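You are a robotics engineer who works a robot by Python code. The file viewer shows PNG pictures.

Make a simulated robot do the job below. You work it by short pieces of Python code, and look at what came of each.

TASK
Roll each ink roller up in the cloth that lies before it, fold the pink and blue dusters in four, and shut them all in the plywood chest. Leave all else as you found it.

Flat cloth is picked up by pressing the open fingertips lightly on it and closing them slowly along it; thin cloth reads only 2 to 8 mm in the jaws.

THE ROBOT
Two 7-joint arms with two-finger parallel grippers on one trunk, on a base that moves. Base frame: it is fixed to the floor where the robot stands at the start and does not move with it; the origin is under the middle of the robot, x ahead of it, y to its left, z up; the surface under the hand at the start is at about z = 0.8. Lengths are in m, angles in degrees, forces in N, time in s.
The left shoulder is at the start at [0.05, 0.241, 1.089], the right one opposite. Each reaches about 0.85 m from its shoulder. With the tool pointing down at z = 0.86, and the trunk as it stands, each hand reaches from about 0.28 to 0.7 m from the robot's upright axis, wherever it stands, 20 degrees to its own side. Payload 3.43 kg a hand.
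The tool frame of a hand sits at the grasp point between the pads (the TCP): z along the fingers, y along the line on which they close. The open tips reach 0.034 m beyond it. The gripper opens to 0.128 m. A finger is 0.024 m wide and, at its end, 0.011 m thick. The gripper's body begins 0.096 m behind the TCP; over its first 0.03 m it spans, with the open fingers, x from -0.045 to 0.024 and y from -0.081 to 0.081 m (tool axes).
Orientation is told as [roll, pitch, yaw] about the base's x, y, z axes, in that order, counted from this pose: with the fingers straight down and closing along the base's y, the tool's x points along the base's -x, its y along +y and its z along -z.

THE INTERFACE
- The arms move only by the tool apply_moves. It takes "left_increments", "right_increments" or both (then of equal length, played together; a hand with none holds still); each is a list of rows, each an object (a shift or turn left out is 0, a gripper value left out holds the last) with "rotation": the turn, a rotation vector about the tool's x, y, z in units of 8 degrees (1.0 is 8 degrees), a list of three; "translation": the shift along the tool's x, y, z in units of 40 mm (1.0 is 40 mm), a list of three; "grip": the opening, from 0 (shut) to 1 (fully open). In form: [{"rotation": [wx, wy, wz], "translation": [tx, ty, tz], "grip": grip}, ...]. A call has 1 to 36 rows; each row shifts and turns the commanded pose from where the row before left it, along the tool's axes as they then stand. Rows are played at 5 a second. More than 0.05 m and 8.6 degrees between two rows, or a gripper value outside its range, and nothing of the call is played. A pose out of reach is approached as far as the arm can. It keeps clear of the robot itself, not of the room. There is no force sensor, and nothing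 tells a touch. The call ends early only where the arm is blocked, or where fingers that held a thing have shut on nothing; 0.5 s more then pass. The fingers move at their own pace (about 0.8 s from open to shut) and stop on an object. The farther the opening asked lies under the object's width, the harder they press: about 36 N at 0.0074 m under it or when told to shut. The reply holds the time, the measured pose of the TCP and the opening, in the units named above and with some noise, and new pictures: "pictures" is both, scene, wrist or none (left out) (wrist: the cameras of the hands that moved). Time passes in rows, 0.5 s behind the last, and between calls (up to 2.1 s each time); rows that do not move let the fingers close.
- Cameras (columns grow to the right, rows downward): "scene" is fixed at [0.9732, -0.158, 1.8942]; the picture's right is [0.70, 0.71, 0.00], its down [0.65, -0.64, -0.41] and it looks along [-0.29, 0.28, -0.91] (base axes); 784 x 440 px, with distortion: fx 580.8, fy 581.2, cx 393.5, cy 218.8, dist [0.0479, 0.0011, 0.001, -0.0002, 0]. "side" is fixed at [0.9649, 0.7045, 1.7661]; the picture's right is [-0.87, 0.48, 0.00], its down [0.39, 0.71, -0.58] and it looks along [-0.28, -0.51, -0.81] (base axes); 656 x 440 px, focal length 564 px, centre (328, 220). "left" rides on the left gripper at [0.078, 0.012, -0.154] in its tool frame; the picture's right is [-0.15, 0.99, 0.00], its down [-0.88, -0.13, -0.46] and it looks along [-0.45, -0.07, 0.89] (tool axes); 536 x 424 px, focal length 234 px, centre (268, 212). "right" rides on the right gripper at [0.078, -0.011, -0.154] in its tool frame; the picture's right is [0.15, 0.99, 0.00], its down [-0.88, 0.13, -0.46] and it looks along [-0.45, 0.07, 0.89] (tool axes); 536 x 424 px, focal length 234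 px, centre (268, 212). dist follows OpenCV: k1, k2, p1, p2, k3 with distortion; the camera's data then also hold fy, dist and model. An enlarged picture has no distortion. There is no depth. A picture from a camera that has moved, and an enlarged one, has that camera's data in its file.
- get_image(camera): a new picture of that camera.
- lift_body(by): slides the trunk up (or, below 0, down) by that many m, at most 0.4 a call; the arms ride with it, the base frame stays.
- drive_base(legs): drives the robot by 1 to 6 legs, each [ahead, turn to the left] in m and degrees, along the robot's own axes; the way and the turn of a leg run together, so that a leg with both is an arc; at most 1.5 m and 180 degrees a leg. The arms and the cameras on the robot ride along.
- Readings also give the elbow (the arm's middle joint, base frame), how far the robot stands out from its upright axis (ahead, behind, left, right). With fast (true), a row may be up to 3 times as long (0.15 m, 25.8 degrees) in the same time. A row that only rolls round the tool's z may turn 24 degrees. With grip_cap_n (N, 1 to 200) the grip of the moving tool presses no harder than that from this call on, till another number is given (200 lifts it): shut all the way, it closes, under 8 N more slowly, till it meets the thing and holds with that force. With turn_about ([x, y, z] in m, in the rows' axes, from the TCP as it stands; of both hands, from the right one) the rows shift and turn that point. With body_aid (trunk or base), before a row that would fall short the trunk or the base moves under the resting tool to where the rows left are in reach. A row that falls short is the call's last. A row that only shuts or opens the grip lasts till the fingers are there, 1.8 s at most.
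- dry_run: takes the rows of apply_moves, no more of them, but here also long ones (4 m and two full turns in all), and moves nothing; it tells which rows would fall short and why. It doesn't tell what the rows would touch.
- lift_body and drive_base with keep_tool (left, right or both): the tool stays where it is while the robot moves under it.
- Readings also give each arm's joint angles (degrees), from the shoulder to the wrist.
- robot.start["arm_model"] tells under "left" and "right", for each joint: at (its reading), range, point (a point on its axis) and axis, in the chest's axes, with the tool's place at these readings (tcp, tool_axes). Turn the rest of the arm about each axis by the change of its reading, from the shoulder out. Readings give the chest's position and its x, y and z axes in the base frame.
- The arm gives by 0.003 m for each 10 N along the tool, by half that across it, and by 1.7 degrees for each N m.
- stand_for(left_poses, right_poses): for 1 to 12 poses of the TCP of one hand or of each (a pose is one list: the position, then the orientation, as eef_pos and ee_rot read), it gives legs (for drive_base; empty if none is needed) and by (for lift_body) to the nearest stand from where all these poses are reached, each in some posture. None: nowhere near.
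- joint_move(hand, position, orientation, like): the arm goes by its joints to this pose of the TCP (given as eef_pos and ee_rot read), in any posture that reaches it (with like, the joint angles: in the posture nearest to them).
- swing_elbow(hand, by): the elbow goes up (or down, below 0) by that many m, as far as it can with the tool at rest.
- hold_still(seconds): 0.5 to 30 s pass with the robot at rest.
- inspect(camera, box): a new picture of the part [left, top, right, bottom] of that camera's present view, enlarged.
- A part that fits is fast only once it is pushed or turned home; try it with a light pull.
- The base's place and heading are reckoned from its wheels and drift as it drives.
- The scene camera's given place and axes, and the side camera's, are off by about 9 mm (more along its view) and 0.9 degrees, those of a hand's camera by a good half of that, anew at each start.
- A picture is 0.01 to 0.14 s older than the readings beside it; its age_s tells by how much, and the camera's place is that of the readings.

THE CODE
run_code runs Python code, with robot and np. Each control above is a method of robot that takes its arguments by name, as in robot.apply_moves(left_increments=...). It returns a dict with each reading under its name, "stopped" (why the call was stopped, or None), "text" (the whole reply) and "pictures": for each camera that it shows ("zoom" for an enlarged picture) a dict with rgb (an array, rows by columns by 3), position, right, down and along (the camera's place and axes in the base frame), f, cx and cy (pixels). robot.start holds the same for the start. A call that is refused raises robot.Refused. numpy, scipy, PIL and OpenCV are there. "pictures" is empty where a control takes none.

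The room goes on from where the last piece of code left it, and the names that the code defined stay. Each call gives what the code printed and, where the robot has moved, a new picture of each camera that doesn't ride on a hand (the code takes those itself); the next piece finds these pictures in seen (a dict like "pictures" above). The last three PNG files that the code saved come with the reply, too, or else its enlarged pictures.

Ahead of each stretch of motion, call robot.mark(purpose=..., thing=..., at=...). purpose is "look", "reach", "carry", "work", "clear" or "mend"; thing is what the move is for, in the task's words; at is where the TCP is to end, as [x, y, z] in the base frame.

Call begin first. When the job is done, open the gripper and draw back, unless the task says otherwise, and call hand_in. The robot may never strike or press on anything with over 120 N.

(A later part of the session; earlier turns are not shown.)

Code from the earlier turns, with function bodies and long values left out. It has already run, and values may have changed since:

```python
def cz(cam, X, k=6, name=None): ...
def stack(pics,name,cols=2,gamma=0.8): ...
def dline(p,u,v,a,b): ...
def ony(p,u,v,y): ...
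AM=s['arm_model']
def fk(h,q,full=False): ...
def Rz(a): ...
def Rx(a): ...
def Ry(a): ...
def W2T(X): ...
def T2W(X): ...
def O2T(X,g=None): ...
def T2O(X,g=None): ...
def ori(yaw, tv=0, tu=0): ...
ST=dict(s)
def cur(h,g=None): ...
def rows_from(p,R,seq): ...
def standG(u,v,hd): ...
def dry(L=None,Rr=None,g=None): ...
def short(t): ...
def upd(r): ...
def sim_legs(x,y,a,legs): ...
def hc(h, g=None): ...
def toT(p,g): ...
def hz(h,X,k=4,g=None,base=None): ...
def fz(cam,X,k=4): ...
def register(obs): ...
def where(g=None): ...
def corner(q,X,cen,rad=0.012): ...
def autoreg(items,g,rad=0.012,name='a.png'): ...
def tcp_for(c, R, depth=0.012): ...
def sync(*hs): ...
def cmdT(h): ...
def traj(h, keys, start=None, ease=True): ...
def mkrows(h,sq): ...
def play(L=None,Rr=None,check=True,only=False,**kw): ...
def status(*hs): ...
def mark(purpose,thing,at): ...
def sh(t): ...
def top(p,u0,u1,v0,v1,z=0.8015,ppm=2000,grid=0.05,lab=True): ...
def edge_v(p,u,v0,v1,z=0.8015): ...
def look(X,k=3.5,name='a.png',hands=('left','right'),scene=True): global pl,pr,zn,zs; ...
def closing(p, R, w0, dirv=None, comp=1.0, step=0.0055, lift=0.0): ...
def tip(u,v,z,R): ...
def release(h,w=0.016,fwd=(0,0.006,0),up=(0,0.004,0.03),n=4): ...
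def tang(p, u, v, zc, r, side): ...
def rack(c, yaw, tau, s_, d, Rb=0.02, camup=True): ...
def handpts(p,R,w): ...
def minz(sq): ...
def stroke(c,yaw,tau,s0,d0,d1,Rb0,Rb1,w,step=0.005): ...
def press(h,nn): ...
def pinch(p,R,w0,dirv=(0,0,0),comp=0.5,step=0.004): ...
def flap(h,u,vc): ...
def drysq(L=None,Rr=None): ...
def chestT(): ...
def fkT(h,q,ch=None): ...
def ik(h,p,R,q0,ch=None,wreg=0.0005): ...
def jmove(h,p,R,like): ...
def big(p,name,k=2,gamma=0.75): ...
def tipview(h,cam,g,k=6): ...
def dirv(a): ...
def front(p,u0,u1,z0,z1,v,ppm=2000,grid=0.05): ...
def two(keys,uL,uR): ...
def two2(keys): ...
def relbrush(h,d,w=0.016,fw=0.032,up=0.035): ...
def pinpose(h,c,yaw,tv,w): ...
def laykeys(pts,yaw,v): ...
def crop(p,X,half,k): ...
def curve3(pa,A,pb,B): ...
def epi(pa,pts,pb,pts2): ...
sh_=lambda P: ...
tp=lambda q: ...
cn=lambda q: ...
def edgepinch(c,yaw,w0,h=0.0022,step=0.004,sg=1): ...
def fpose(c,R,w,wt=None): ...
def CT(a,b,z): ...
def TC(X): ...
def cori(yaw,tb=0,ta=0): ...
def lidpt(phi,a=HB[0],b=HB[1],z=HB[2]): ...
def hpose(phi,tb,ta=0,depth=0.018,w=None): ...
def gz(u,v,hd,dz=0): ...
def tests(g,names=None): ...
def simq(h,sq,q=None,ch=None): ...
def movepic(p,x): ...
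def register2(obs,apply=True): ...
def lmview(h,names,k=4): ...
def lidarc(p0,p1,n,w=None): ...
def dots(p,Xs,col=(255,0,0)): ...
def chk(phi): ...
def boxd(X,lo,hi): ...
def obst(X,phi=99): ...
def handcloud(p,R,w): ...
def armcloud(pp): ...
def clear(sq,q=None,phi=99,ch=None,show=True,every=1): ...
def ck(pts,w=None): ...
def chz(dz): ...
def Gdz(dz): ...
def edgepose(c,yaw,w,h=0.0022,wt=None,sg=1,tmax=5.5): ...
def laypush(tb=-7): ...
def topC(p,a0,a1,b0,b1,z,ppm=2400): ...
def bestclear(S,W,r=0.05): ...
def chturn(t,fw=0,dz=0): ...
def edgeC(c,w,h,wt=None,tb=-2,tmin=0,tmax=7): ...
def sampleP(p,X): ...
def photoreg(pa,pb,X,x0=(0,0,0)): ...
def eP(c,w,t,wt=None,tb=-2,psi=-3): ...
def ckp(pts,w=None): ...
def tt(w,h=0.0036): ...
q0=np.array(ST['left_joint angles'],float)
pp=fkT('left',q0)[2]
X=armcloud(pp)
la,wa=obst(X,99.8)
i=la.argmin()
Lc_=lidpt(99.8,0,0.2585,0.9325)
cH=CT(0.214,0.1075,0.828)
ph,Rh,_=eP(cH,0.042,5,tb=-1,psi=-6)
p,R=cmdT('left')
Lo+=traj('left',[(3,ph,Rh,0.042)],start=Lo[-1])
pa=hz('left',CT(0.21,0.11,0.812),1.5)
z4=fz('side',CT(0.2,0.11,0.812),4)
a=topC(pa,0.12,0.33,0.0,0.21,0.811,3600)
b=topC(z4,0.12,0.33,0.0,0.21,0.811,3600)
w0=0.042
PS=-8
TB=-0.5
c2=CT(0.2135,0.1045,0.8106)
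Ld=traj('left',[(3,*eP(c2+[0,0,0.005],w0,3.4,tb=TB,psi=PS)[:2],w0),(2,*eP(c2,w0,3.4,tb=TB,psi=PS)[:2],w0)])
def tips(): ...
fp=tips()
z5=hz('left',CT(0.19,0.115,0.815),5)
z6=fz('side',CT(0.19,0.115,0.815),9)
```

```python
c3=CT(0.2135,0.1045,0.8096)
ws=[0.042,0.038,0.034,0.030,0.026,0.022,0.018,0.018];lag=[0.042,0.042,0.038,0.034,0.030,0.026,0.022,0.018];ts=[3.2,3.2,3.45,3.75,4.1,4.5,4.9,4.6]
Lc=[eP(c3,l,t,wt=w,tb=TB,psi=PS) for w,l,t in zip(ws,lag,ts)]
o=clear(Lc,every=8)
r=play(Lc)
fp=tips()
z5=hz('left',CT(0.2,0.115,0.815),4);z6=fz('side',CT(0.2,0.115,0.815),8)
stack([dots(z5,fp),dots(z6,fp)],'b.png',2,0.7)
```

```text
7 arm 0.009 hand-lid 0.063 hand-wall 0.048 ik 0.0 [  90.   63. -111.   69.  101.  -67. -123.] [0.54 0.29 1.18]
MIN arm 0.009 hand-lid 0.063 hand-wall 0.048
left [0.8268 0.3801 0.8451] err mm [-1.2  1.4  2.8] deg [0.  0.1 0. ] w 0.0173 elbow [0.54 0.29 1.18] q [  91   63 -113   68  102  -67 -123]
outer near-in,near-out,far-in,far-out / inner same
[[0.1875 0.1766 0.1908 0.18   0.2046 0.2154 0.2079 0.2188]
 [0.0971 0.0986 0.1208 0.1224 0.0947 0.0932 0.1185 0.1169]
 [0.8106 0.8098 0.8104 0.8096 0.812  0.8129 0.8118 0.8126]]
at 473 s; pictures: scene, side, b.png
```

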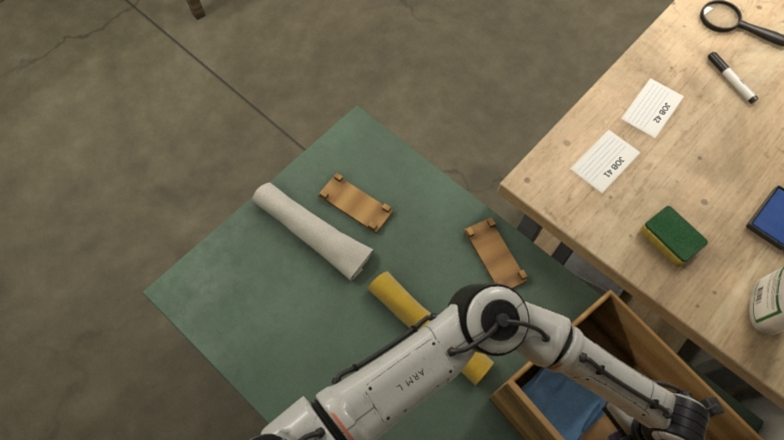

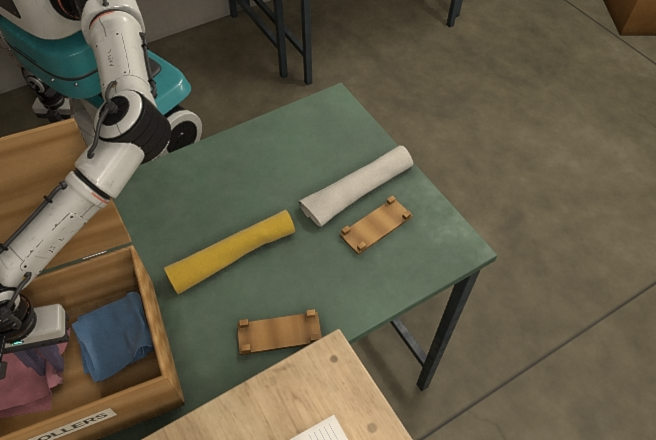

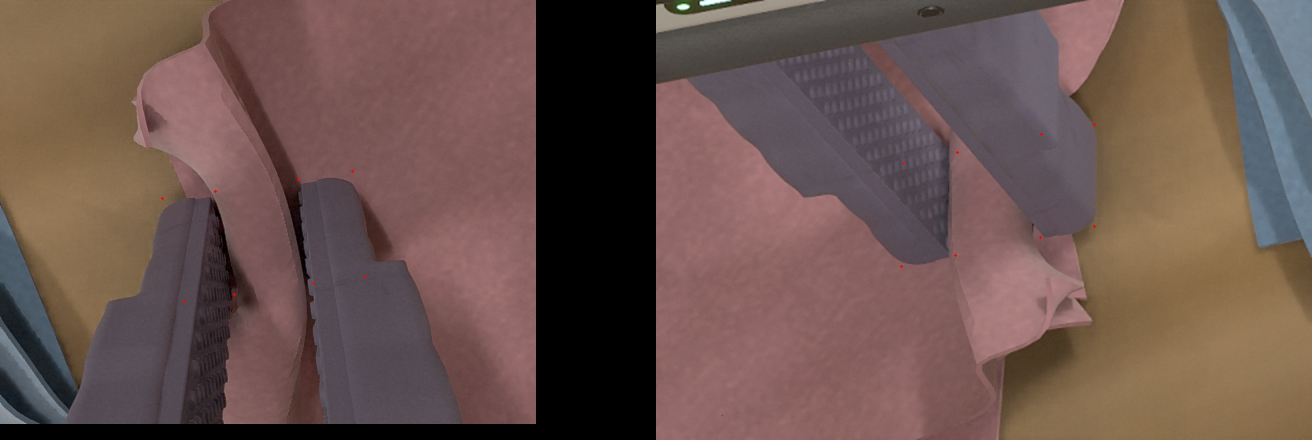

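```python
z5=hz('left',CT(0.188,0.135,0.815),9);z6=fz('side',CT(0.188,0.135,0.815),18)
z7=hz('left',CT(0.2,0.12,0.815),2.2);z8=fz('side',CT(0.2,0.11,0.815),5)
stack([z5,z6,z7,z8],'b.png',2,0.6)
a=topC(z7,0.15,0.24,0.07,0.19,0.811,6000);b=topC(z8,0.15,0.24,0.07,0.19,0.811,6000)
stack([a,b],'a.png',2,0.6)
```

```text
at 473 s; pictures: b.png, a.png
```

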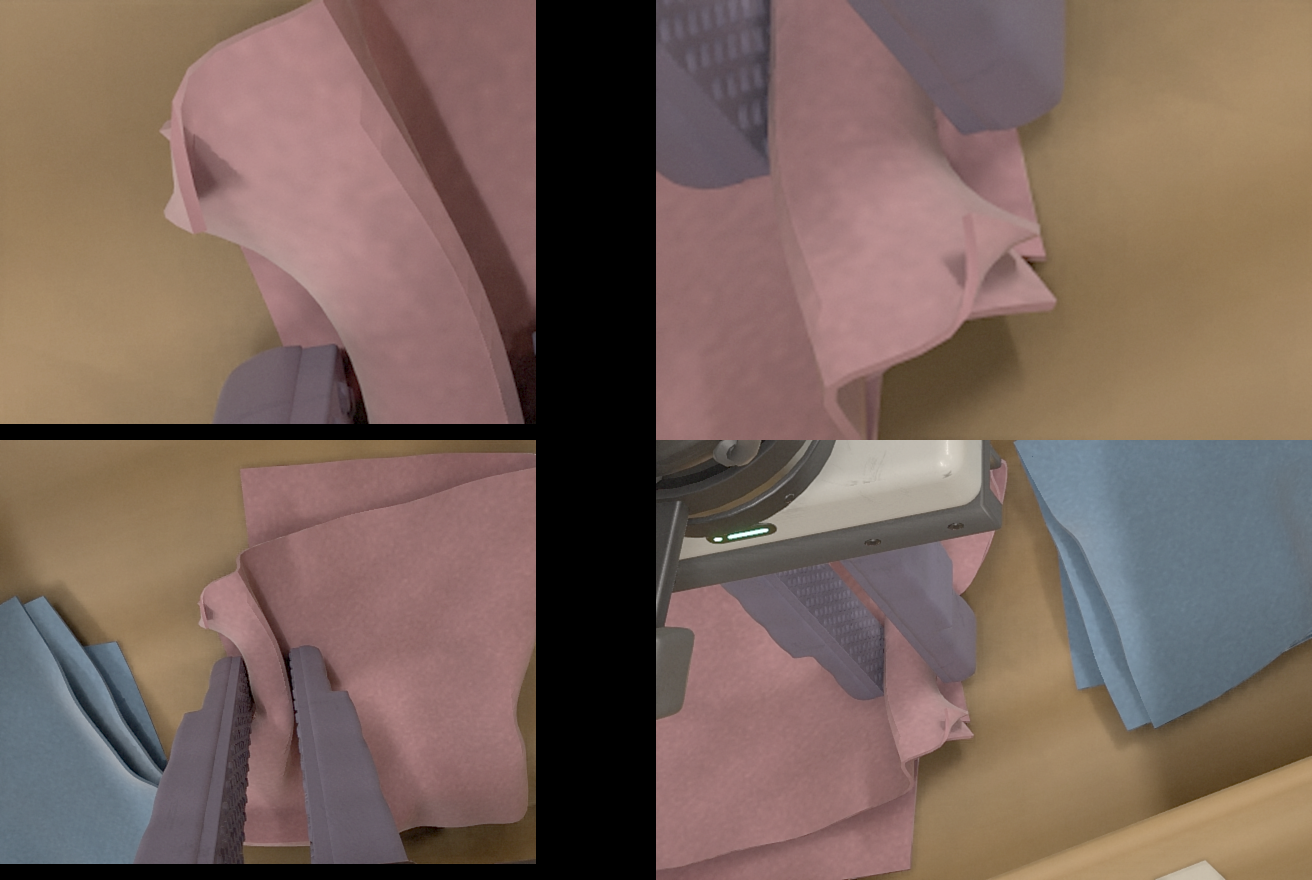

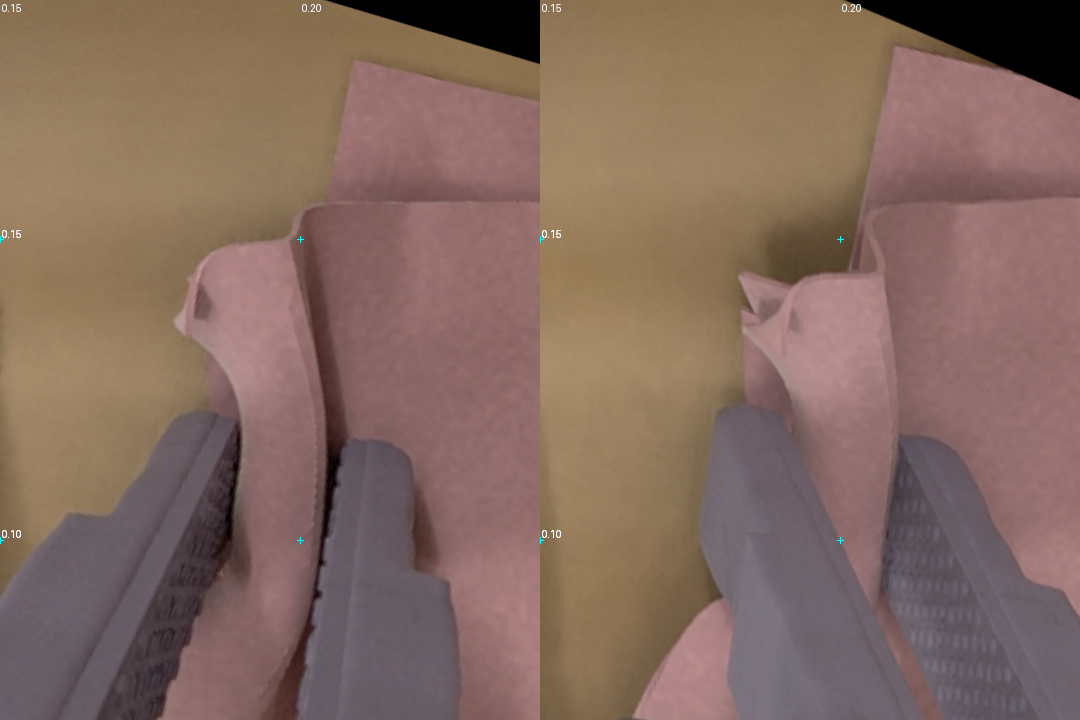

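```python
ws=[0.015,0.012,0,0,0,0];lag=[0.0173,0.015,0.012,0.007,0.005,0.005];ts=[3.6,3.2,3.2,3.2,3.4,4.2];dz=[0.0004,0.0006,0.0008,0.001,0.0015,0.004]
Lc=[eP(c3+[0,0,d],l,t,wt=w,tb=TB,psi=PS) for w,l,t,d in zip(ws,lag,ts,dz)]
o=clear(Lc,every=6)
r=play(Lc)
z7=hz('left',CT(0.2,0.12,0.815),2.2);z8=fz('side',CT(0.2,0.11,0.815),6)
stack([z7,z8],'b.png',2,0.6)
import glob,os
print([(f,int(os.path.getmtime(f))%100000) for f in glob.glob('*.png')])
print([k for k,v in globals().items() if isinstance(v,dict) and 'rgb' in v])
```

```text
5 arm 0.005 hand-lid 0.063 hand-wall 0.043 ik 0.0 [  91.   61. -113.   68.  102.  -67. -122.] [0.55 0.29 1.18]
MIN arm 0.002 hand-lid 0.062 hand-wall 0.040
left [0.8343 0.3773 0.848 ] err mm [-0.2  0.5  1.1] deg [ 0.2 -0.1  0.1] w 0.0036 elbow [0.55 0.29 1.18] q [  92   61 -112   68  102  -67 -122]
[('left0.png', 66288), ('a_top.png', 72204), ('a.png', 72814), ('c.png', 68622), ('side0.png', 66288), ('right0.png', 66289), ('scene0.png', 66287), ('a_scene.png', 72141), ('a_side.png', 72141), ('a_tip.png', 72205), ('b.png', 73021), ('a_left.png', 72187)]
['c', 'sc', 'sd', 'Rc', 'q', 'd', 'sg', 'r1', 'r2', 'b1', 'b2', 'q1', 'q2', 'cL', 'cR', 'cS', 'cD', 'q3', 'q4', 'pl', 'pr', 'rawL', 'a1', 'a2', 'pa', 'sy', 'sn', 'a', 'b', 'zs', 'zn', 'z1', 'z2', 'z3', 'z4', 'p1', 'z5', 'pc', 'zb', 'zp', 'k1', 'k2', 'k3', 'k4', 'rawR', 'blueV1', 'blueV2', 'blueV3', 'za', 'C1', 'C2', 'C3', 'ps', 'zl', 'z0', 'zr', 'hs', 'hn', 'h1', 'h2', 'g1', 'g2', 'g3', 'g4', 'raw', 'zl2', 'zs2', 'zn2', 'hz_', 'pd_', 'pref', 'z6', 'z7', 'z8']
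at 475 s; pictures: scene, side, b.png
```

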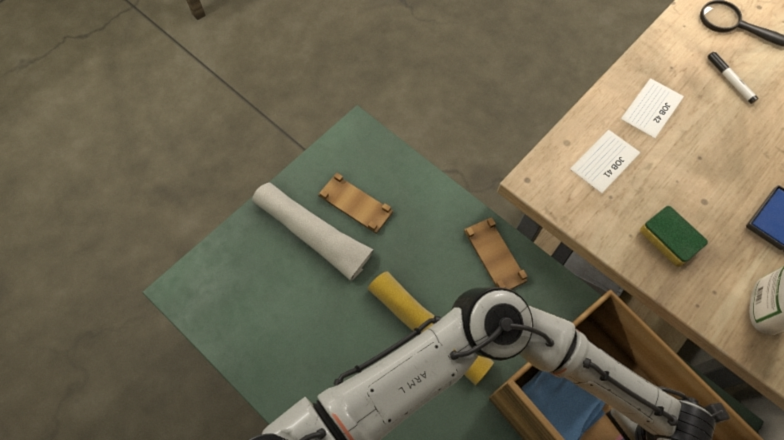

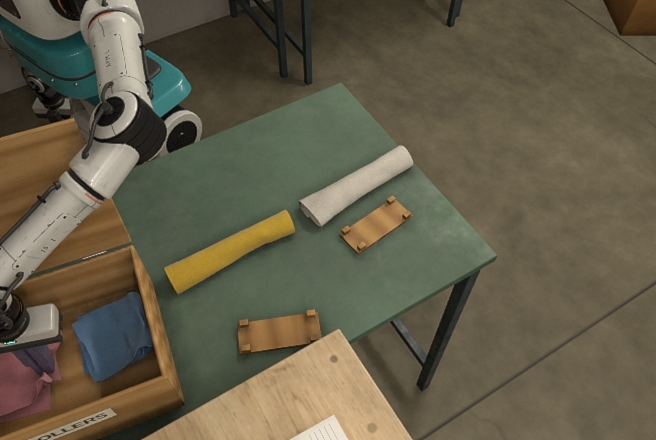

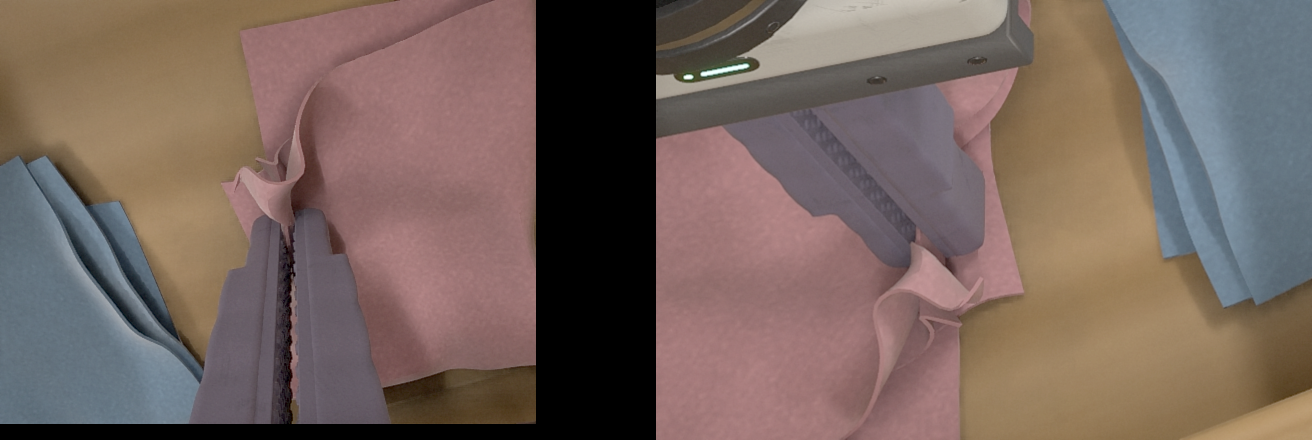

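```python
K=ckp([(4,0.208,0.106,0.848,-8,-1,10),(5,0.243,0.10,0.882,-8,-2,22)],0)
Lp=traj('left',K);o=clear(Lp,every=3)
mark('mend','pink duster',Lp[-1][0])
r=play(Lp)
pa=hz('left',CT(0.22,0.10,0.812),1.8);z4=fz('side',CT(0.22,0.11,0.83),4)
a=topC(pa,0.12,0.33,0.0,0.21,0.811,3600);b=topC(z4,0.12,0.33,0.0,0.21,0.811,3600)
stack([a,b],'a.png',2,0.7);stack([pa,z4],'b.png',2,0.7)
```

```text
2 arm 0.019 hand-lid 0.069 hand-wall 0.064 ik 0.0 [  94.   65. -111.   71.  103.  -68. -123.] [0.53 0.29 1.19]
5 arm 0.031 hand-lid 0.075 hand-wall 0.079 ik 0.0 [  95.   69. -108.   73.  106.  -66. -126.] [0.51 0.3  1.19]
8 arm 0.036 hand-lid 0.077 hand-wall 0.065 ik 0.0 [  95.   70. -106.   74.  110.  -62. -129.] [0.5  0.3  1.19]
MIN arm 0.009 hand-lid 0.064 hand-wall 0.047
left [0.8607 0.3708 0.9147] err mm [-0.4  1.1  1.2] deg [0.1 0.2 0. ] w 0.0036 elbow [0.5  0.3  1.18] q [  93   70 -104   74  109  -63 -128]
at 478 s; pictures: scene, side, a.png, b.png
```

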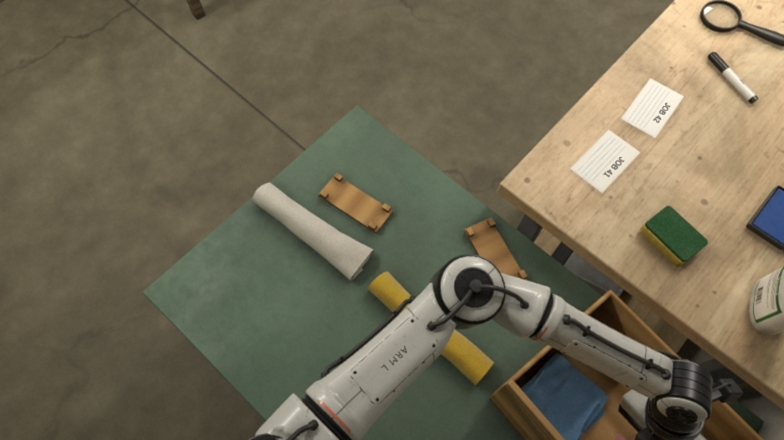

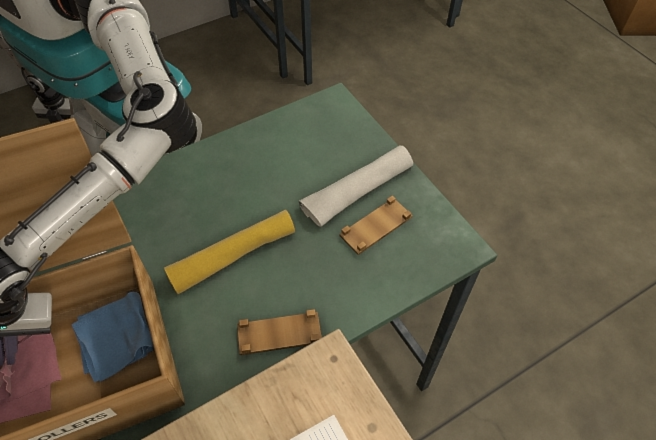

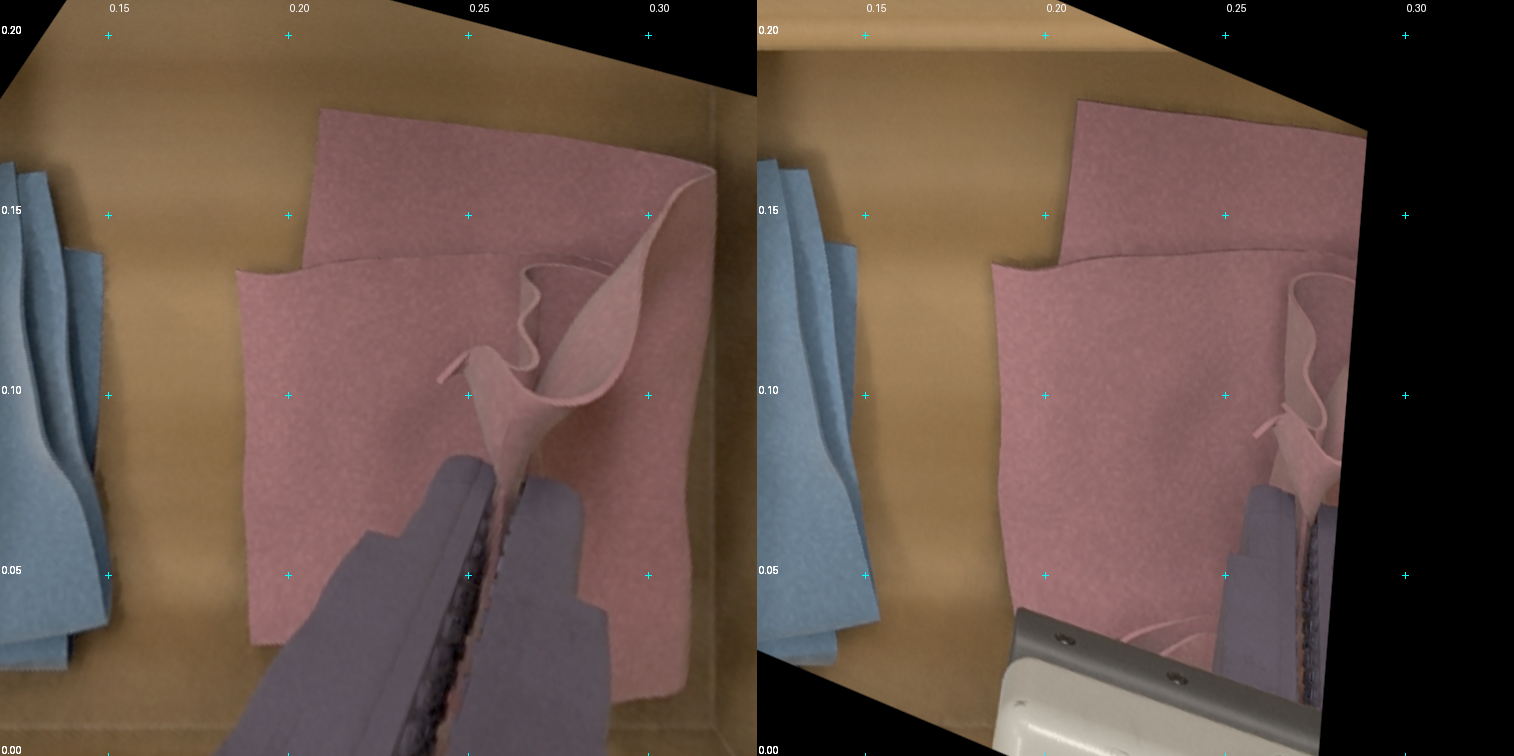

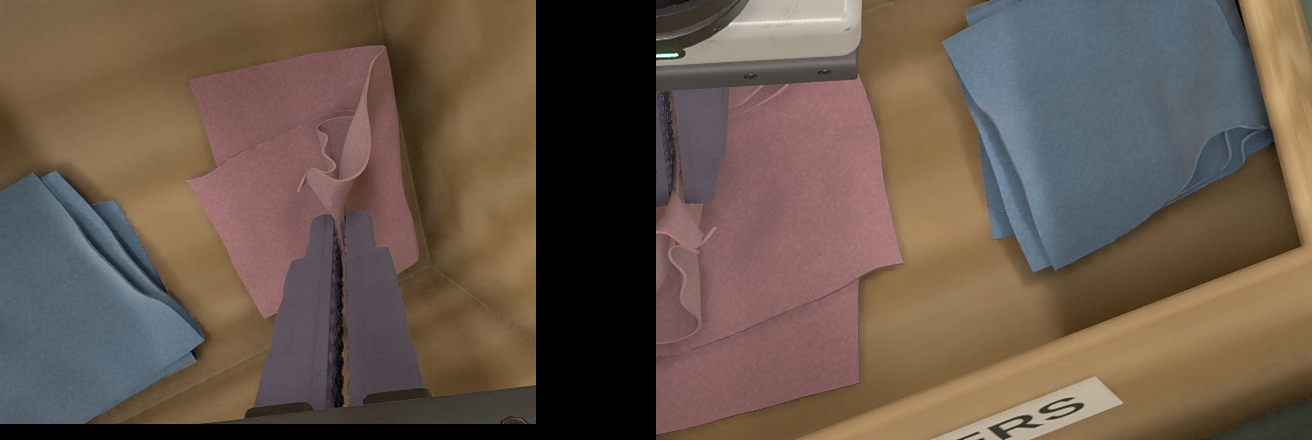

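```python
def sP(a,b,z,ps,ta=17,tb=-0.5):
    # outer fingertip's outer edge at height z, pinch centre at (a,b)
    R=Rz(ps)@cori(-90,tb,ta);d=(R@[0,-0.0128,0])[2];return tip(*CT(a,b,z-d),R),R,0
K=ckp([(4,0.245,0.095,0.852,-6,-1,22),(3,0.231,0.091,0.828,-4,-0.5,19)],0)+[(3,*sP(0.2225,0.09,0.8088,-4))]
Lp=traj('left',K)
Lp+=[sP(0.2225+0.002*s,0.09+0.015*s,0.8086,-4-1.7*s) for s in(0.0,0.2,0.5,0.8,1)]
o=clear(Lp,every=5)
mark('mend','pink duster',Lp[-1][0])
r=play(Lp)
fp=tips()
pa=hz('left',CT(0.22,0.10,0.812),1.6);z4=fz('side',CT(0.22,0.11,0.82),4)
a=topC(pa,0.12,0.33,0.0,0.21,0.811,3600);b=topC(z4,0.12,0.33,0.0,0.21,0.811,3600)
stack([a,b],'a.png',2,0.7);stack([pa,z4],'b.png',2,0.7)
```

```text
4 arm 0.029 hand-lid 0.060 hand-wall 0.052 ik 0.0 [  90.   70. -106.   77.  106.  -56. -123.] [0.5  0.3  1.18]
9 arm 0.024 hand-lid 0.050 hand-wall 0.037 ik 0.0 [  88.   70. -109.   78.  103.  -55. -119.] [0.5  0.3  1.17]
14 arm 0.025 hand-lid 0.065 hand-wall 0.048 ik 0.0 [  87.   68. -108.   73.  106.  -56. -125.] [0.51 0.3  1.17]
MIN arm 0.024 hand-lid 0.049 hand-wall 0.037
left [0.845  0.3763 0.8468] err mm [-0.8  1.1  1.9] deg [-0.2 -0.   0.2] w 0.0036 elbow [0.51 0.3  1.17] q [  88   68 -108   72  106  -56 -125]
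outer near-in,near-out,far-in,far-out / inner same
[[0.2207 0.2102 0.223  0.2125 0.2241 0.2346 0.2264 0.2369]
 [0.0941 0.0951 0.118  0.119  0.0938 0.0928 0.1177 0.1167]
 [0.8139 0.8107 0.8136 0.8104 0.815  0.8182 0.8147 0.8179]]
at 481 s; pictures: scene, side, a.png, b.png
```

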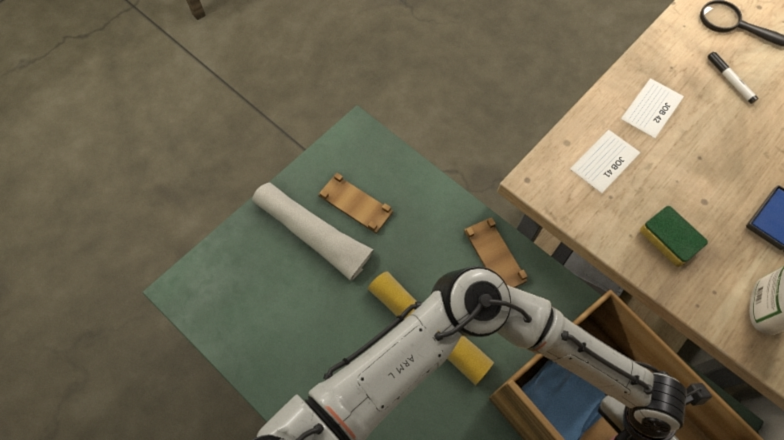

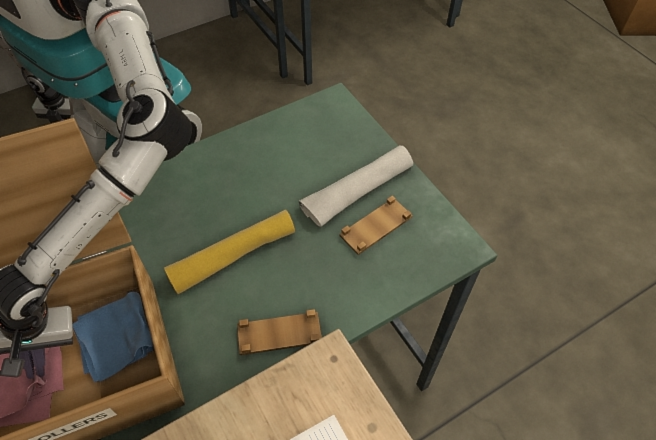

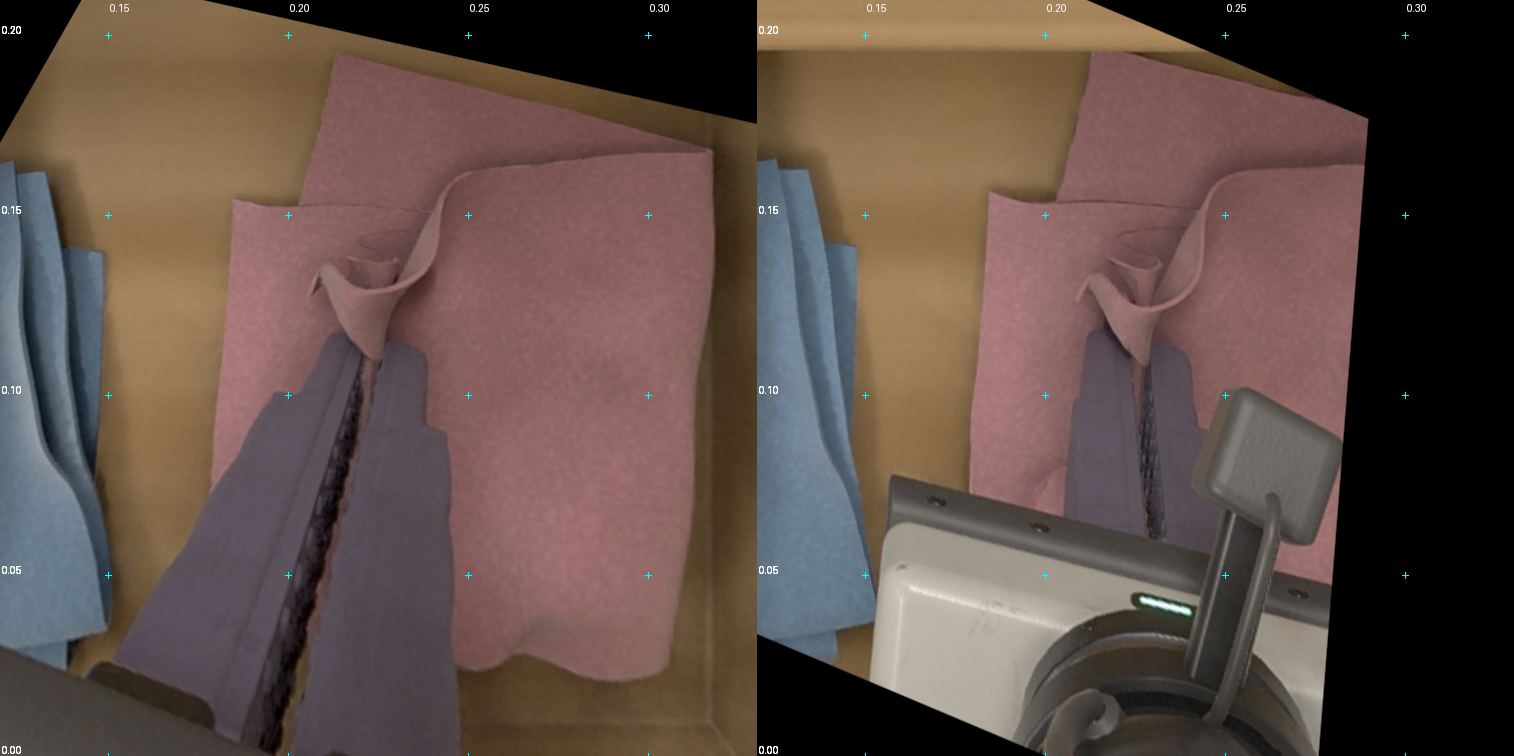

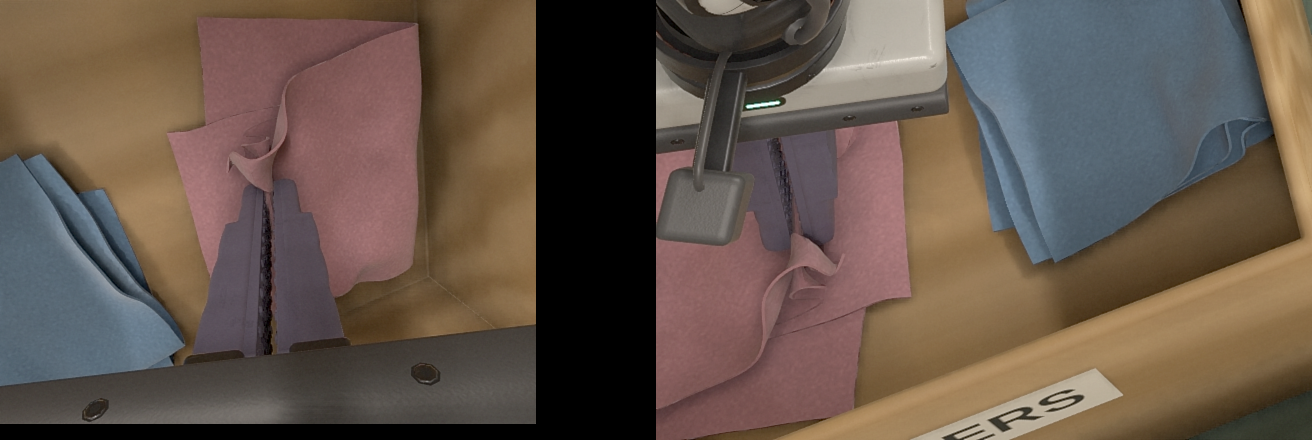

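```python
print([ (j['range']) for j in robot.start['arm_model']['left']['joints']] if 'joints' in robot.start['arm_model']['left'] else robot.start['arm_model']['left'].keys())
def tk(pts,w=None): return [(n,tip(u,v,z,ori(y,tv,tu)),ori(y,tv,tu),w) for n,u,v,z,y,tv,tu in pts]
K=ckp([(5,0.245,0.105,0.90,-6,-1,22),(7,0.20,0.11,1.07,-4,0,32),(5,0.08,0.10,1.165,0,0,35)],0)
Lo=traj('left',K+tk([(6,0.52,0.30,1.17,-90,5,25),(7,0.33,0.17,1.12,-90,0,12),(4,0.24,0.15,1.04,-90,0,8)],0))
o=clear(Lo,every=2)
Ls=traj('left',tk([(7,0.33,0.15,0.92,-90,0,12),(5,0.30,0.15,0.87,-90,0,14),(5,0.26,0.15,0.815,-90,0,17)],0),start=Lo[-1])
o2=clear(Ls,q=o[-1][4],every=2)
```

```text
dict_keys(['at', 'range', 'point', 'axis', 'slides', 'tcp', 'tool_axes'])
1 arm 0.028 hand-lid 0.070 hand-wall 0.061 ik 0.0 [  90.   69. -107.   73.  106.  -58. -125.] [0.51 0.3  1.18]
3 arm 0.033 hand-lid 0.077 hand-wall 0.065 ik 0.0 [  94.   70. -105.   74.  107.  -62. -124.] [0.5  0.3  1.19]
5 arm 0.041 hand-lid 0.084 hand-wall 0.064 ik 0.0 [  98.   72. -103.   76.  107.  -66. -124.] [0.49 0.3  1.19]
7 arm 0.051 hand-lid 0.093 hand-wall 0.085 ik 0.0 [ 103.   76. -101.   79.  107.  -70. -123.] [0.47 0.3  1.2 ]
9 arm 0.064 hand-lid 0.102 hand-wall 0.122 ik 0.0 [ 108.   80.  -98.   81.  107.  -75. -122.] [0.45 0.29 1.2 ]
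11 arm 0.082 hand-lid 0.108 hand-wall 0.159 ik 0.0 [ 113.   83.  -94.   82.  107.  -81. -121.] [0.43 0.29 1.2 ]
13 arm 0.105 hand-lid 0.111 hand-wall 0.199 ik 0.0 [ 118.   86.  -90.   83.  106.  -89. -119.] [0.41 0.29 1.2 ]
15 arm 0.136 hand-lid 0.118 hand-wall 0.233 ik 0.0 [ 124.   90.  -85.   84.  105.  -99. -119.] [0.39 0.28 1.19]
17 arm 0.160 hand-lid 0.117 hand-wall 0.231 ik 0.0 [ 127.   96.  -80.   88.  104. -107. -117.] [0.36 0.27 1.18]
19 arm 0.186 hand-lid 0.083 hand-wall 0.232 ik 0.0 [ 120.  104.  -66.   98.  104. -115. -112.] [0.33 0.26 1.16]
21 arm 0.228 hand-lid 0.070 hand-wall 0.245 ik 0.0 [ 100.  117.  -47.  108.  113. -115. -109.] [0.27 0.21 1.17]
23 arm 0.241 hand-lid 0.112 hand-wall 0.268 ik 0.0 [  93.  130.  -40.  112.  121. -115. -113.] [0.22 0.15 1.19]
25 arm 0.241 hand-lid 0.168 hand-wall 0.292 ik 0.0 [  88.  145.  -40.  116.  128. -115. -122.] [0.19 0.08 1.21]
27 arm 0.241 hand-lid 0.211 hand-wall 0.324 ik 5.8 [  87.  147.  -43.  119.  128. -115. -122.] [0.19 0.07 1.21]
29 arm 0.241 hand-lid 0.246 hand-wall 0.356 ik 10.9 [  83.  147.  -49.  120.  124. -115. -125.] [0.19 0.07 1.23]
31 arm 0.241 hand-lid 0.286 hand-wall 0.385 ik 14.6 [  76.  147.  -66.  109.  116. -115. -142.] [0.2  0.08 1.25]
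33 arm 0.241 hand-lid 0.318 hand-wall 0.407 ik 15.5 [  69.  147.  -84.   85.  118. -115. -172.] [0.2  0.08 1.27]
MIN arm 0.027 hand-lid 0.067 hand-wall 0.054
1 arm 0.241 hand-lid 0.299 hand-wall 0.380 ik 14.7 [  80.  147.  -79.  107.  110. -115. -149.] [0.19 0.08 1.23]
3 arm 0.177 hand-lid 0.271 hand-wall 0.342 ik 13.1 [  89.  147.  -80.  124.  104. -115. -132.] [0.19 0.08 1.19]
5 arm 0.147 hand-lid 0.251 hand-wall 0.307 ik 12.1 [  97.  147.  -86.  131.   99. -115. -125.] [0.19 0.08 1.15]
7 arm 0.215 hand-lid 0.252 hand-wall 0.295 ik 0.0 [  -1.  147. -126.  135.   47.   39.  -96.] [0.42 0.16 1.43]
9 arm 0.216 hand-lid 0.267 hand-wall 0.300 ik 0.0 [   4.  143. -129.  132.   48.   37.  -98.] [0.39 0.16 1.42]
11 arm 0.218 hand-lid 0.285 hand-wall 0.310 ik 0.0 [   9.  139. -133.  128.   49.   37. -101.] [0.36 0.17 1.4 ]
13 arm 0.221 hand-lid 0.307 hand-wall 0.323 ik 0.0 [  17.  134. -139.  123.   50.   38. -103.] [0.34 0.18 1.38]
15 arm 0.222 hand-lid 0.328 hand-wall 0.339 ik 0.0 [  24.  130. -146.  117.   50.   39. -104.] [0.31 0.18 1.35]
16 arm 0.206 hand-lid 0.334 hand-wall 0.344 ik 0.0 [  18.  122. -147.  115.   61.   47. -111.] [0.33 0.22 1.33]
MIN arm 0.144 hand-lid 0.249 hand-wall 0.295
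at 481 s; pictures: none, as the robot has not moved
```

```python
lo_,hi_=np.array(AM['left']['range']).T;print(lo_,hi_)
def chain(sq,q,ch=None):
    Q=[];E=[];EL=[]
    for p,R,w in sq:
        q,e=ik('left',p,R,q,ch);Q.append(q.copy());E.append(e);EL.append(fkT('left',q,ch)[2][3])
    Q=np.array(Q);m=np.minimum(Q-lo_,hi_-Q).min(0)
    return Q,max(E),m,np.array(EL)
def ride(pose,t,fw=0):
    x,y,hd=where();X=sim_legs(x,y,hd,[(fw,t)]);c=np.array([x,y,0])
    return np.array([X[0],X[1],0])+Rz(t)@(pose[0]-c),Rz(t)@pose[1],pose[2]
K=ckp([(5,0.245,0.105,0.90,-6,-1,22),(9,0.20,0.11,1.07,-4,0,36),(4,0.16,0.11,1.165,-4,0,48)],0)
Lo=traj('left',K);q0=np.array(ST['left_joint angles'],float);Q,e,m,EL=chain(Lo,q0);print(Q[-1].round(),e,m.round());qU=Q[-1]
for t in(24,35):
  st=ride(Lo[-1],t);print(t,st[0].round(3))
  for (u,v) in[(0.13,0.15),(0.22,0.15),(0.32,0.17)]:
    for ps in(0,25):
        Rr_=lambda ta:Rz(ps)@ori(-90,0,ta);d=Rz(ps)@[1,0,0]
        ks=[(10,tip(u,v,1.04,Rr_(30)),Rr_(30),0)]+[(n,tip(*(np.array([u,v,z])+d*x),Rr_(ta)),Rr_(ta),0) for n,x,z,ta in[(6,0.11,0.915,22),(4,0.10,0.87,20),(4,0.04,0.815,17),(3,0.02,0.812,4)]]
        S=traj('left',ks,start=st);Q,e,m,EL=chain(S,qU,chturn(t))
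        print(t,u,v,ps,'e %.1f'%e,'margin',m.round(),'step',np.abs(np.diff(Q,axis=0)).max().round(),'elbow z %.2f'%EL[:,2].min(),Q[9].round(),Q[-1].round(),EL[-1].round(2))
```

```text
[ -66.  -23. -147.    2. -164. -115. -172.] [170. 147. 147. 144. 164. 115. 172.]
[ 119.   92.  -87.   83.  115.  -84. -125.] 2.6927356970547944e-06 [51. 55. 39. 60. 49. 31. 47.]
24 [0.483 0.437 1.188]
24 0.13 0.15 0 e 3.7 margin [48.  0. 34. 21. 40.  0.  0.] step 48.0 elbow z 1.07 [  94.  147.  -71.   93.  118. -115. -172.] [  67.  147. -113.  120.   96.  -49. -169.] [ 0.09 -0.08  1.28]
24 0.13 0.15 25 e 5.3 margin [45.  0. 30. 22. 18.  0.  0.] step 82.0 elbow z 1.04 [  99.  147.  -68.   91.  113. -115. -157.] [  42.  139. -111.  120.  115.  -26. -153.] [0.13 0.   1.34]
24 0.22 0.15 0 e 2.0 margin [46.  0. 36.  6. 33.  0.  0.] step 34.0 elbow z 1.05 [ 103.  147.  -70.  109.  121. -115. -160.] [  44.  136. -103.  133.   89.  -32. -142.] [0.12 0.01 1.33]
24 0.22 0.15 25 e 4.4 margin [40.  0. 37.  7. 38.  0. 21.] step 36.0 elbow z 1.02 [ 111.  147.  -65.  116.  115. -115. -131.] [   6.  133.  -88.  133.  113.   -4. -131.] [0.21 0.11 1.38]
24 0.32 0.17 0 e 0.0 margin [48.  1. 22.  0. 43.  0. 32.] step 8.0 elbow z 1.06 [ 122.  141.  -74.  126.  119. -115. -135.] [ 113.  138. -125.  139.   67.  -87. -128.] [ 0.09 -0.03  1.09]
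24 0.32 0.17 25 e 0.0 margin [41.  0. 23.  0. 47.  1. 49.] step 9.0 elbow z 1.03 [ 126.  147.  -69.  136.  114. -113. -112.] [ 109.  136. -124.  139.   66.  -83. -101.] [ 0.09 -0.02  1.1 ]
35 [0.352 0.417 1.188]
35 0.13 0.15 0 e 0.1 margin [49.  4. 34. 18. 43.  0.  0.] step 10.0 elbow z 1.11 [ 101.  136.  -73.   97.  118. -115. -172.] [ 102.  140. -113.  121.   78.  -81. -162.] [ 0.05 -0.14  1.13]
35 0.13 0.15 25 e 0.0 margin [49.  0. 34. 19. 50.  0. 24.] step 7.0 elbow z 1.06 [ 114.  143.  -70.  107.  111. -114. -147.] [ 104.  141. -113.  121.   76.  -81. -137.] [ 0.05 -0.14  1.12]
35 0.22 0.15 0 e 0.0 margin [49.  7. 26.  7. 44.  0. 18.] step 6.0 elbow z 1.09 [ 116.  134.  -77.  115.  118. -115. -151.] [ 108.  134. -121.  133.   72.  -84. -142.] [ 0.05 -0.1   1.11]
35 0.22 0.15 25 e 0.0 margin [48.  2. 24.  7. 48.  3. 42.] step 8.0 elbow z 1.06 [ 122.  142.  -73.  124.  113. -112. -128.] [ 114.  136. -123.  133.   69.  -87. -119.] [ 0.06 -0.1   1.09]
35 0.32 0.17 0 e 0.0 margin [50. 22. 23.  5. 44. 11. 39.] step 7.0 elbow z 1.10 [ 120.  125.  -85.  126.  118. -104. -133.] [ 101.  107. -123.  135.   73.  -73. -114.] [0.06 0.04 1.16]
35 0.32 0.17 25 e 0.0 margin [50. 15. 23.  3. 49. 16. 48.] step 7.0 elbow z 1.09 [ 120.  132.  -79.  137.  113.  -99. -109.] [  99.  107. -122.  135.   71.  -72.  -89.] [0.06 0.04 1.16]
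at 481 s; pictures: none, as the robot has not moved
```

```python
for fw,t in[(-0.12,25),(-0.16,25),(-0.20,25),(-0.16,33),(-0.2,15)]:
  st=ride(Lo[-1],t,fw);x,y,hd=where();print(fw,t,st[0].round(3),np.round(sim_legs(x,y,hd,[(fw,t)]),3))
  for (u,v) in[(0.22,0.16),(0.32,0.16)]:
    for ps in(0,15):
        Rr_=lambda ta:Rz(ps)@ori(-90,0,ta);d=Rz(ps)@[1,0,0]
        ks=[(10,tip(u,v,1.04,Rr_(28)),Rr_(28),0)]+[(n,tip(*(np.array([u,v,z])+d*x),Rr_(ta)),Rr_(ta),0) for n,x,z,ta in[(6,0.11,0.915,22),(4,0.10,0.87,20),(4,0.04,0.815,17),(3,0.02,0.812,4)]]
        S=traj('left',ks,start=st);Q,e,m,EL=chain(S,qU,chturn(t,fw))
        print('  ',u,v,ps,'e %.1f'%e,'margin',m.round(),'step',np.abs(np.diff(Q,axis=0)).max().round(),'elbow z %.2f'%EL[:,2].min(),Q[9].round(),Q[-1].round(),EL[-1].round(2))
```

```text
-0.12 25 [0.371 0.372 1.188] [ 0.419 -0.319 45.11 ]
   0.22 0.16 0 e 0.0 margin [50. 15. 24. 11. 48.  3. 33.] step 6.0 elbow z 1.09 [ 120.  130.  -80.  118.  113. -112. -137.] [ 109.  124. -123.  129.   73.  -81. -127.] [-0.01 -0.03  1.12]
   0.22 0.16 15 e 0.0 margin [50. 11. 24. 12. 50.  7. 48.] step 7.0 elbow z 1.08 [ 120.  135.  -77.  124.  110. -108. -123.] [ 109.  124. -123.  129.   73.  -80. -112.] [-0.01 -0.03  1.12]
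   0.32 0.16 0 e 0.0 margin [51. 26. 27. 10. 49. 16. 47.] step 6.0 elbow z 1.12 [ 118.  121.  -85.  128.  113.  -98. -121.] [  97.   99. -119.  130.   76.  -70. -102.] [0.04 0.08 1.17]
   0.32 0.16 15 e 0.0 margin [51. 23. 27.  8. 50. 19. 48.] step 7.0 elbow z 1.11 [ 117.  124.  -82.  134.  109.  -96. -105.] [  96.   99. -118.  130.   74.  -70.  -87.] [0.05 0.08 1.17]
-0.16 25 [0.337 0.351 1.188] [ 0.385 -0.34  45.11 ]
   0.22 0.16 0 e 0.0 margin [50. 21. 25. 15. 49.  9. 38.] step 6.0 elbow z 1.11 [ 119.  125.  -83.  118.  112. -106. -134.] [ 104.  113. -121.  125.   77.  -75. -120.] [-0.02  0.    1.15]
   0.22 0.16 15 e 0.0 margin [50. 18. 25. 14. 50. 12. 48.] step 6.0 elbow z 1.10 [ 118.  129.  -80.  124.  109. -102. -119.] [ 103.  113. -121.  125.   76.  -74. -104.] [-0.02  0.    1.15]
   0.32 0.16 0 e 0.0 margin [51. 34. 30. 15. 49. 21. 47.] step 6.0 elbow z 1.14 [ 116.  113.  -88.  125.  111.  -93. -118.] [  94.   91. -116.  124.   78.  -69. -100.] [0.04 0.09 1.18]
   0.32 0.16 15 e 0.0 margin [51. 31. 31. 11. 50. 23. 48.] step 6.0 elbow z 1.13 [ 116.  116.  -85.  132.  107.  -91. -101.] [  93.   91. -115.  124.   77.  -68.  -84.] [0.04 0.09 1.18]
-0.2 25 [0.304 0.329 1.188] [ 0.352 -0.362 45.11 ]
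   0.22 0.16 0 e 0.0 margin [51. 28. 27. 19. 49. 14. 42.] step 6.0 elbow z 1.12 [ 117.  119.  -86.  117.  111. -101. -130.] [  99.  103. -119.  121.   80.  -71. -115.] [-0.03  0.02  1.17]
   0.22 0.16 15 e 0.0 margin [51. 24. 27. 18. 50. 17. 48.] step 6.0 elbow z 1.12 [ 117.  123.  -83.  123.  107.  -97. -115.] [  99.  103. -118.  121.   79.  -70. -100.] [-0.03  0.02  1.17]
   0.32 0.16 0 e 0.0 margin [51. 41. 33. 20. 49. 25. 47.] step 6.0 elbow z 1.16 [ 114.  106.  -90.  121.  110.  -89. -116.] [  93.   83. -114.  118.   81.  -68.  -99.] [0.04 0.1  1.18]
   0.32 0.16 15 e 0.0 margin [51. 39. 34. 15. 50. 27. 48.] step 6.0 elbow z 1.15 [114. 108. -88. 128. 104. -87. -97.] [  92.   83. -113.  118.   80.  -68.  -83.] [0.04 0.1  1.18]
-0.16 33 [0.249 0.329 1.188] [ 0.392 -0.349 53.11 ]
   0.22 0.16 0 e 0.0 margin [51. 35. 29. 21. 49. 16. 37.] step 6.0 elbow z 1.14 [ 116.  112.  -89.  114.  113.  -98. -135.] [  97.   96. -117.  120.   81.  -69. -118.] [-0.02  0.01  1.17]
   0.22 0.16 15 e 0.0 margin [51. 30. 29. 20. 50. 19. 47.] step 6.0 elbow z 1.13 [ 116.  117.  -86.  121.  109.  -95. -119.] [  96.   96. -116.  119.   80.  -69. -103.] [-0.02  0.01  1.17]
   0.32 0.16 0 e 0.0 margin [51. 46. 34. 22. 49. 25. 47.] step 6.0 elbow z 1.17 [ 114.  100.  -92.  120.  112.  -87. -120.] [  92.   77. -113.  117.   82.  -68. -102.] [0.05 0.08 1.18]
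   0.32 0.16 15 e 0.0 margin [51. 43. 35. 17. 50. 27. 48.] step 6.0 elbow z 1.16 [ 114.  103.  -90.  127.  106.  -84. -101.] [  92.   77. -112.  117.   81.  -68.  -87.] [0.05 0.08 1.18]
-0.2 15 [0.415 0.342 1.188] [ 0.342 -0.347 35.11 ]
   0.22 0.16 0 e 0.0 margin [50. 12. 24. 12. 50.  4. 41.] step 7.0 elbow z 1.08 [ 120.  134.  -77.  121.  111. -110. -130.] [ 110.  126. -123.  128.   73.  -81. -119.] [-0.03 -0.    1.11]
   0.22 0.16 15 e 0.0 margin [50.  8. 25. 11. 50.  8. 49.] step 7.0 elbow z 1.08 [ 120.  138.  -75.  127.  108. -107. -115.] [ 109.  126. -122.  128.   72.  -81. -104.] [-0.03  0.    1.12]
   0.32 0.16 0 e 0.0 margin [51. 25. 27. 12. 50. 17. 48.] step 6.0 elbow z 1.12 [ 117.  122.  -84.  128.  110.  -97. -114.] [  97.  101. -118.  126.   76.  -70.  -97.] [0.04 0.11 1.17]
   0.32 0.16 15 e 0.0 margin [51. 22. 27.  8. 50. 19. 49.] step 7.0 elbow z 1.11 [117. 125. -81. 135. 105. -95. -97.] [  96.  101. -118.  126.   75.  -70.  -82.] [0.04 0.11 1.17]
at 481 s; pictures: none, as the robot has not moved
```

```python
K=ckp([(5,0.248,0.107,0.90,-6,-1,22),(9,0.205,0.115,1.07,-4,0,36),(4,0.165,0.118,1.175,-4,0,46)],0)
Lo=traj('left',K);o=clear(Lo,every=6)
mark('mend','pink duster',Lo[-1][0])
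r=play(Lo)
p,R=cur('left');X=p+[0,0,-0.13]
stack([fz('side',X,2),hc('left'),fz('scene',X,2)],'a.png',2,0.7)
```

```text
5 arm 0.040 hand-lid 0.086 hand-wall 0.060 ik 0.0 [  97.   71. -104.   75.  108.  -65. -124.] [0.5  0.3  1.19]
11 arm 0.069 hand-lid 0.106 hand-wall 0.128 ik 0.0 [ 108.   81.  -97.   81.  109.  -73. -124.] [0.44 0.29 1.2 ]
17 arm 0.130 hand-lid 0.136 hand-wall 0.254 ik 0.0 [ 120.   88.  -86.   78.  113.  -87. -125.] [0.4  0.29 1.2 ]
MIN arm 0.026 hand-lid 0.067 hand-wall 0.054
left [0.7731 0.3999 1.1997] err mm [-1.2  1.   1.1] deg [ 0.1 -0.   0.1] w 0.0036 elbow [0.4  0.29 1.2 ] q [ 113   88  -79   78  113  -87 -125]
at 486 s; pictures: scene, side, a.png
```

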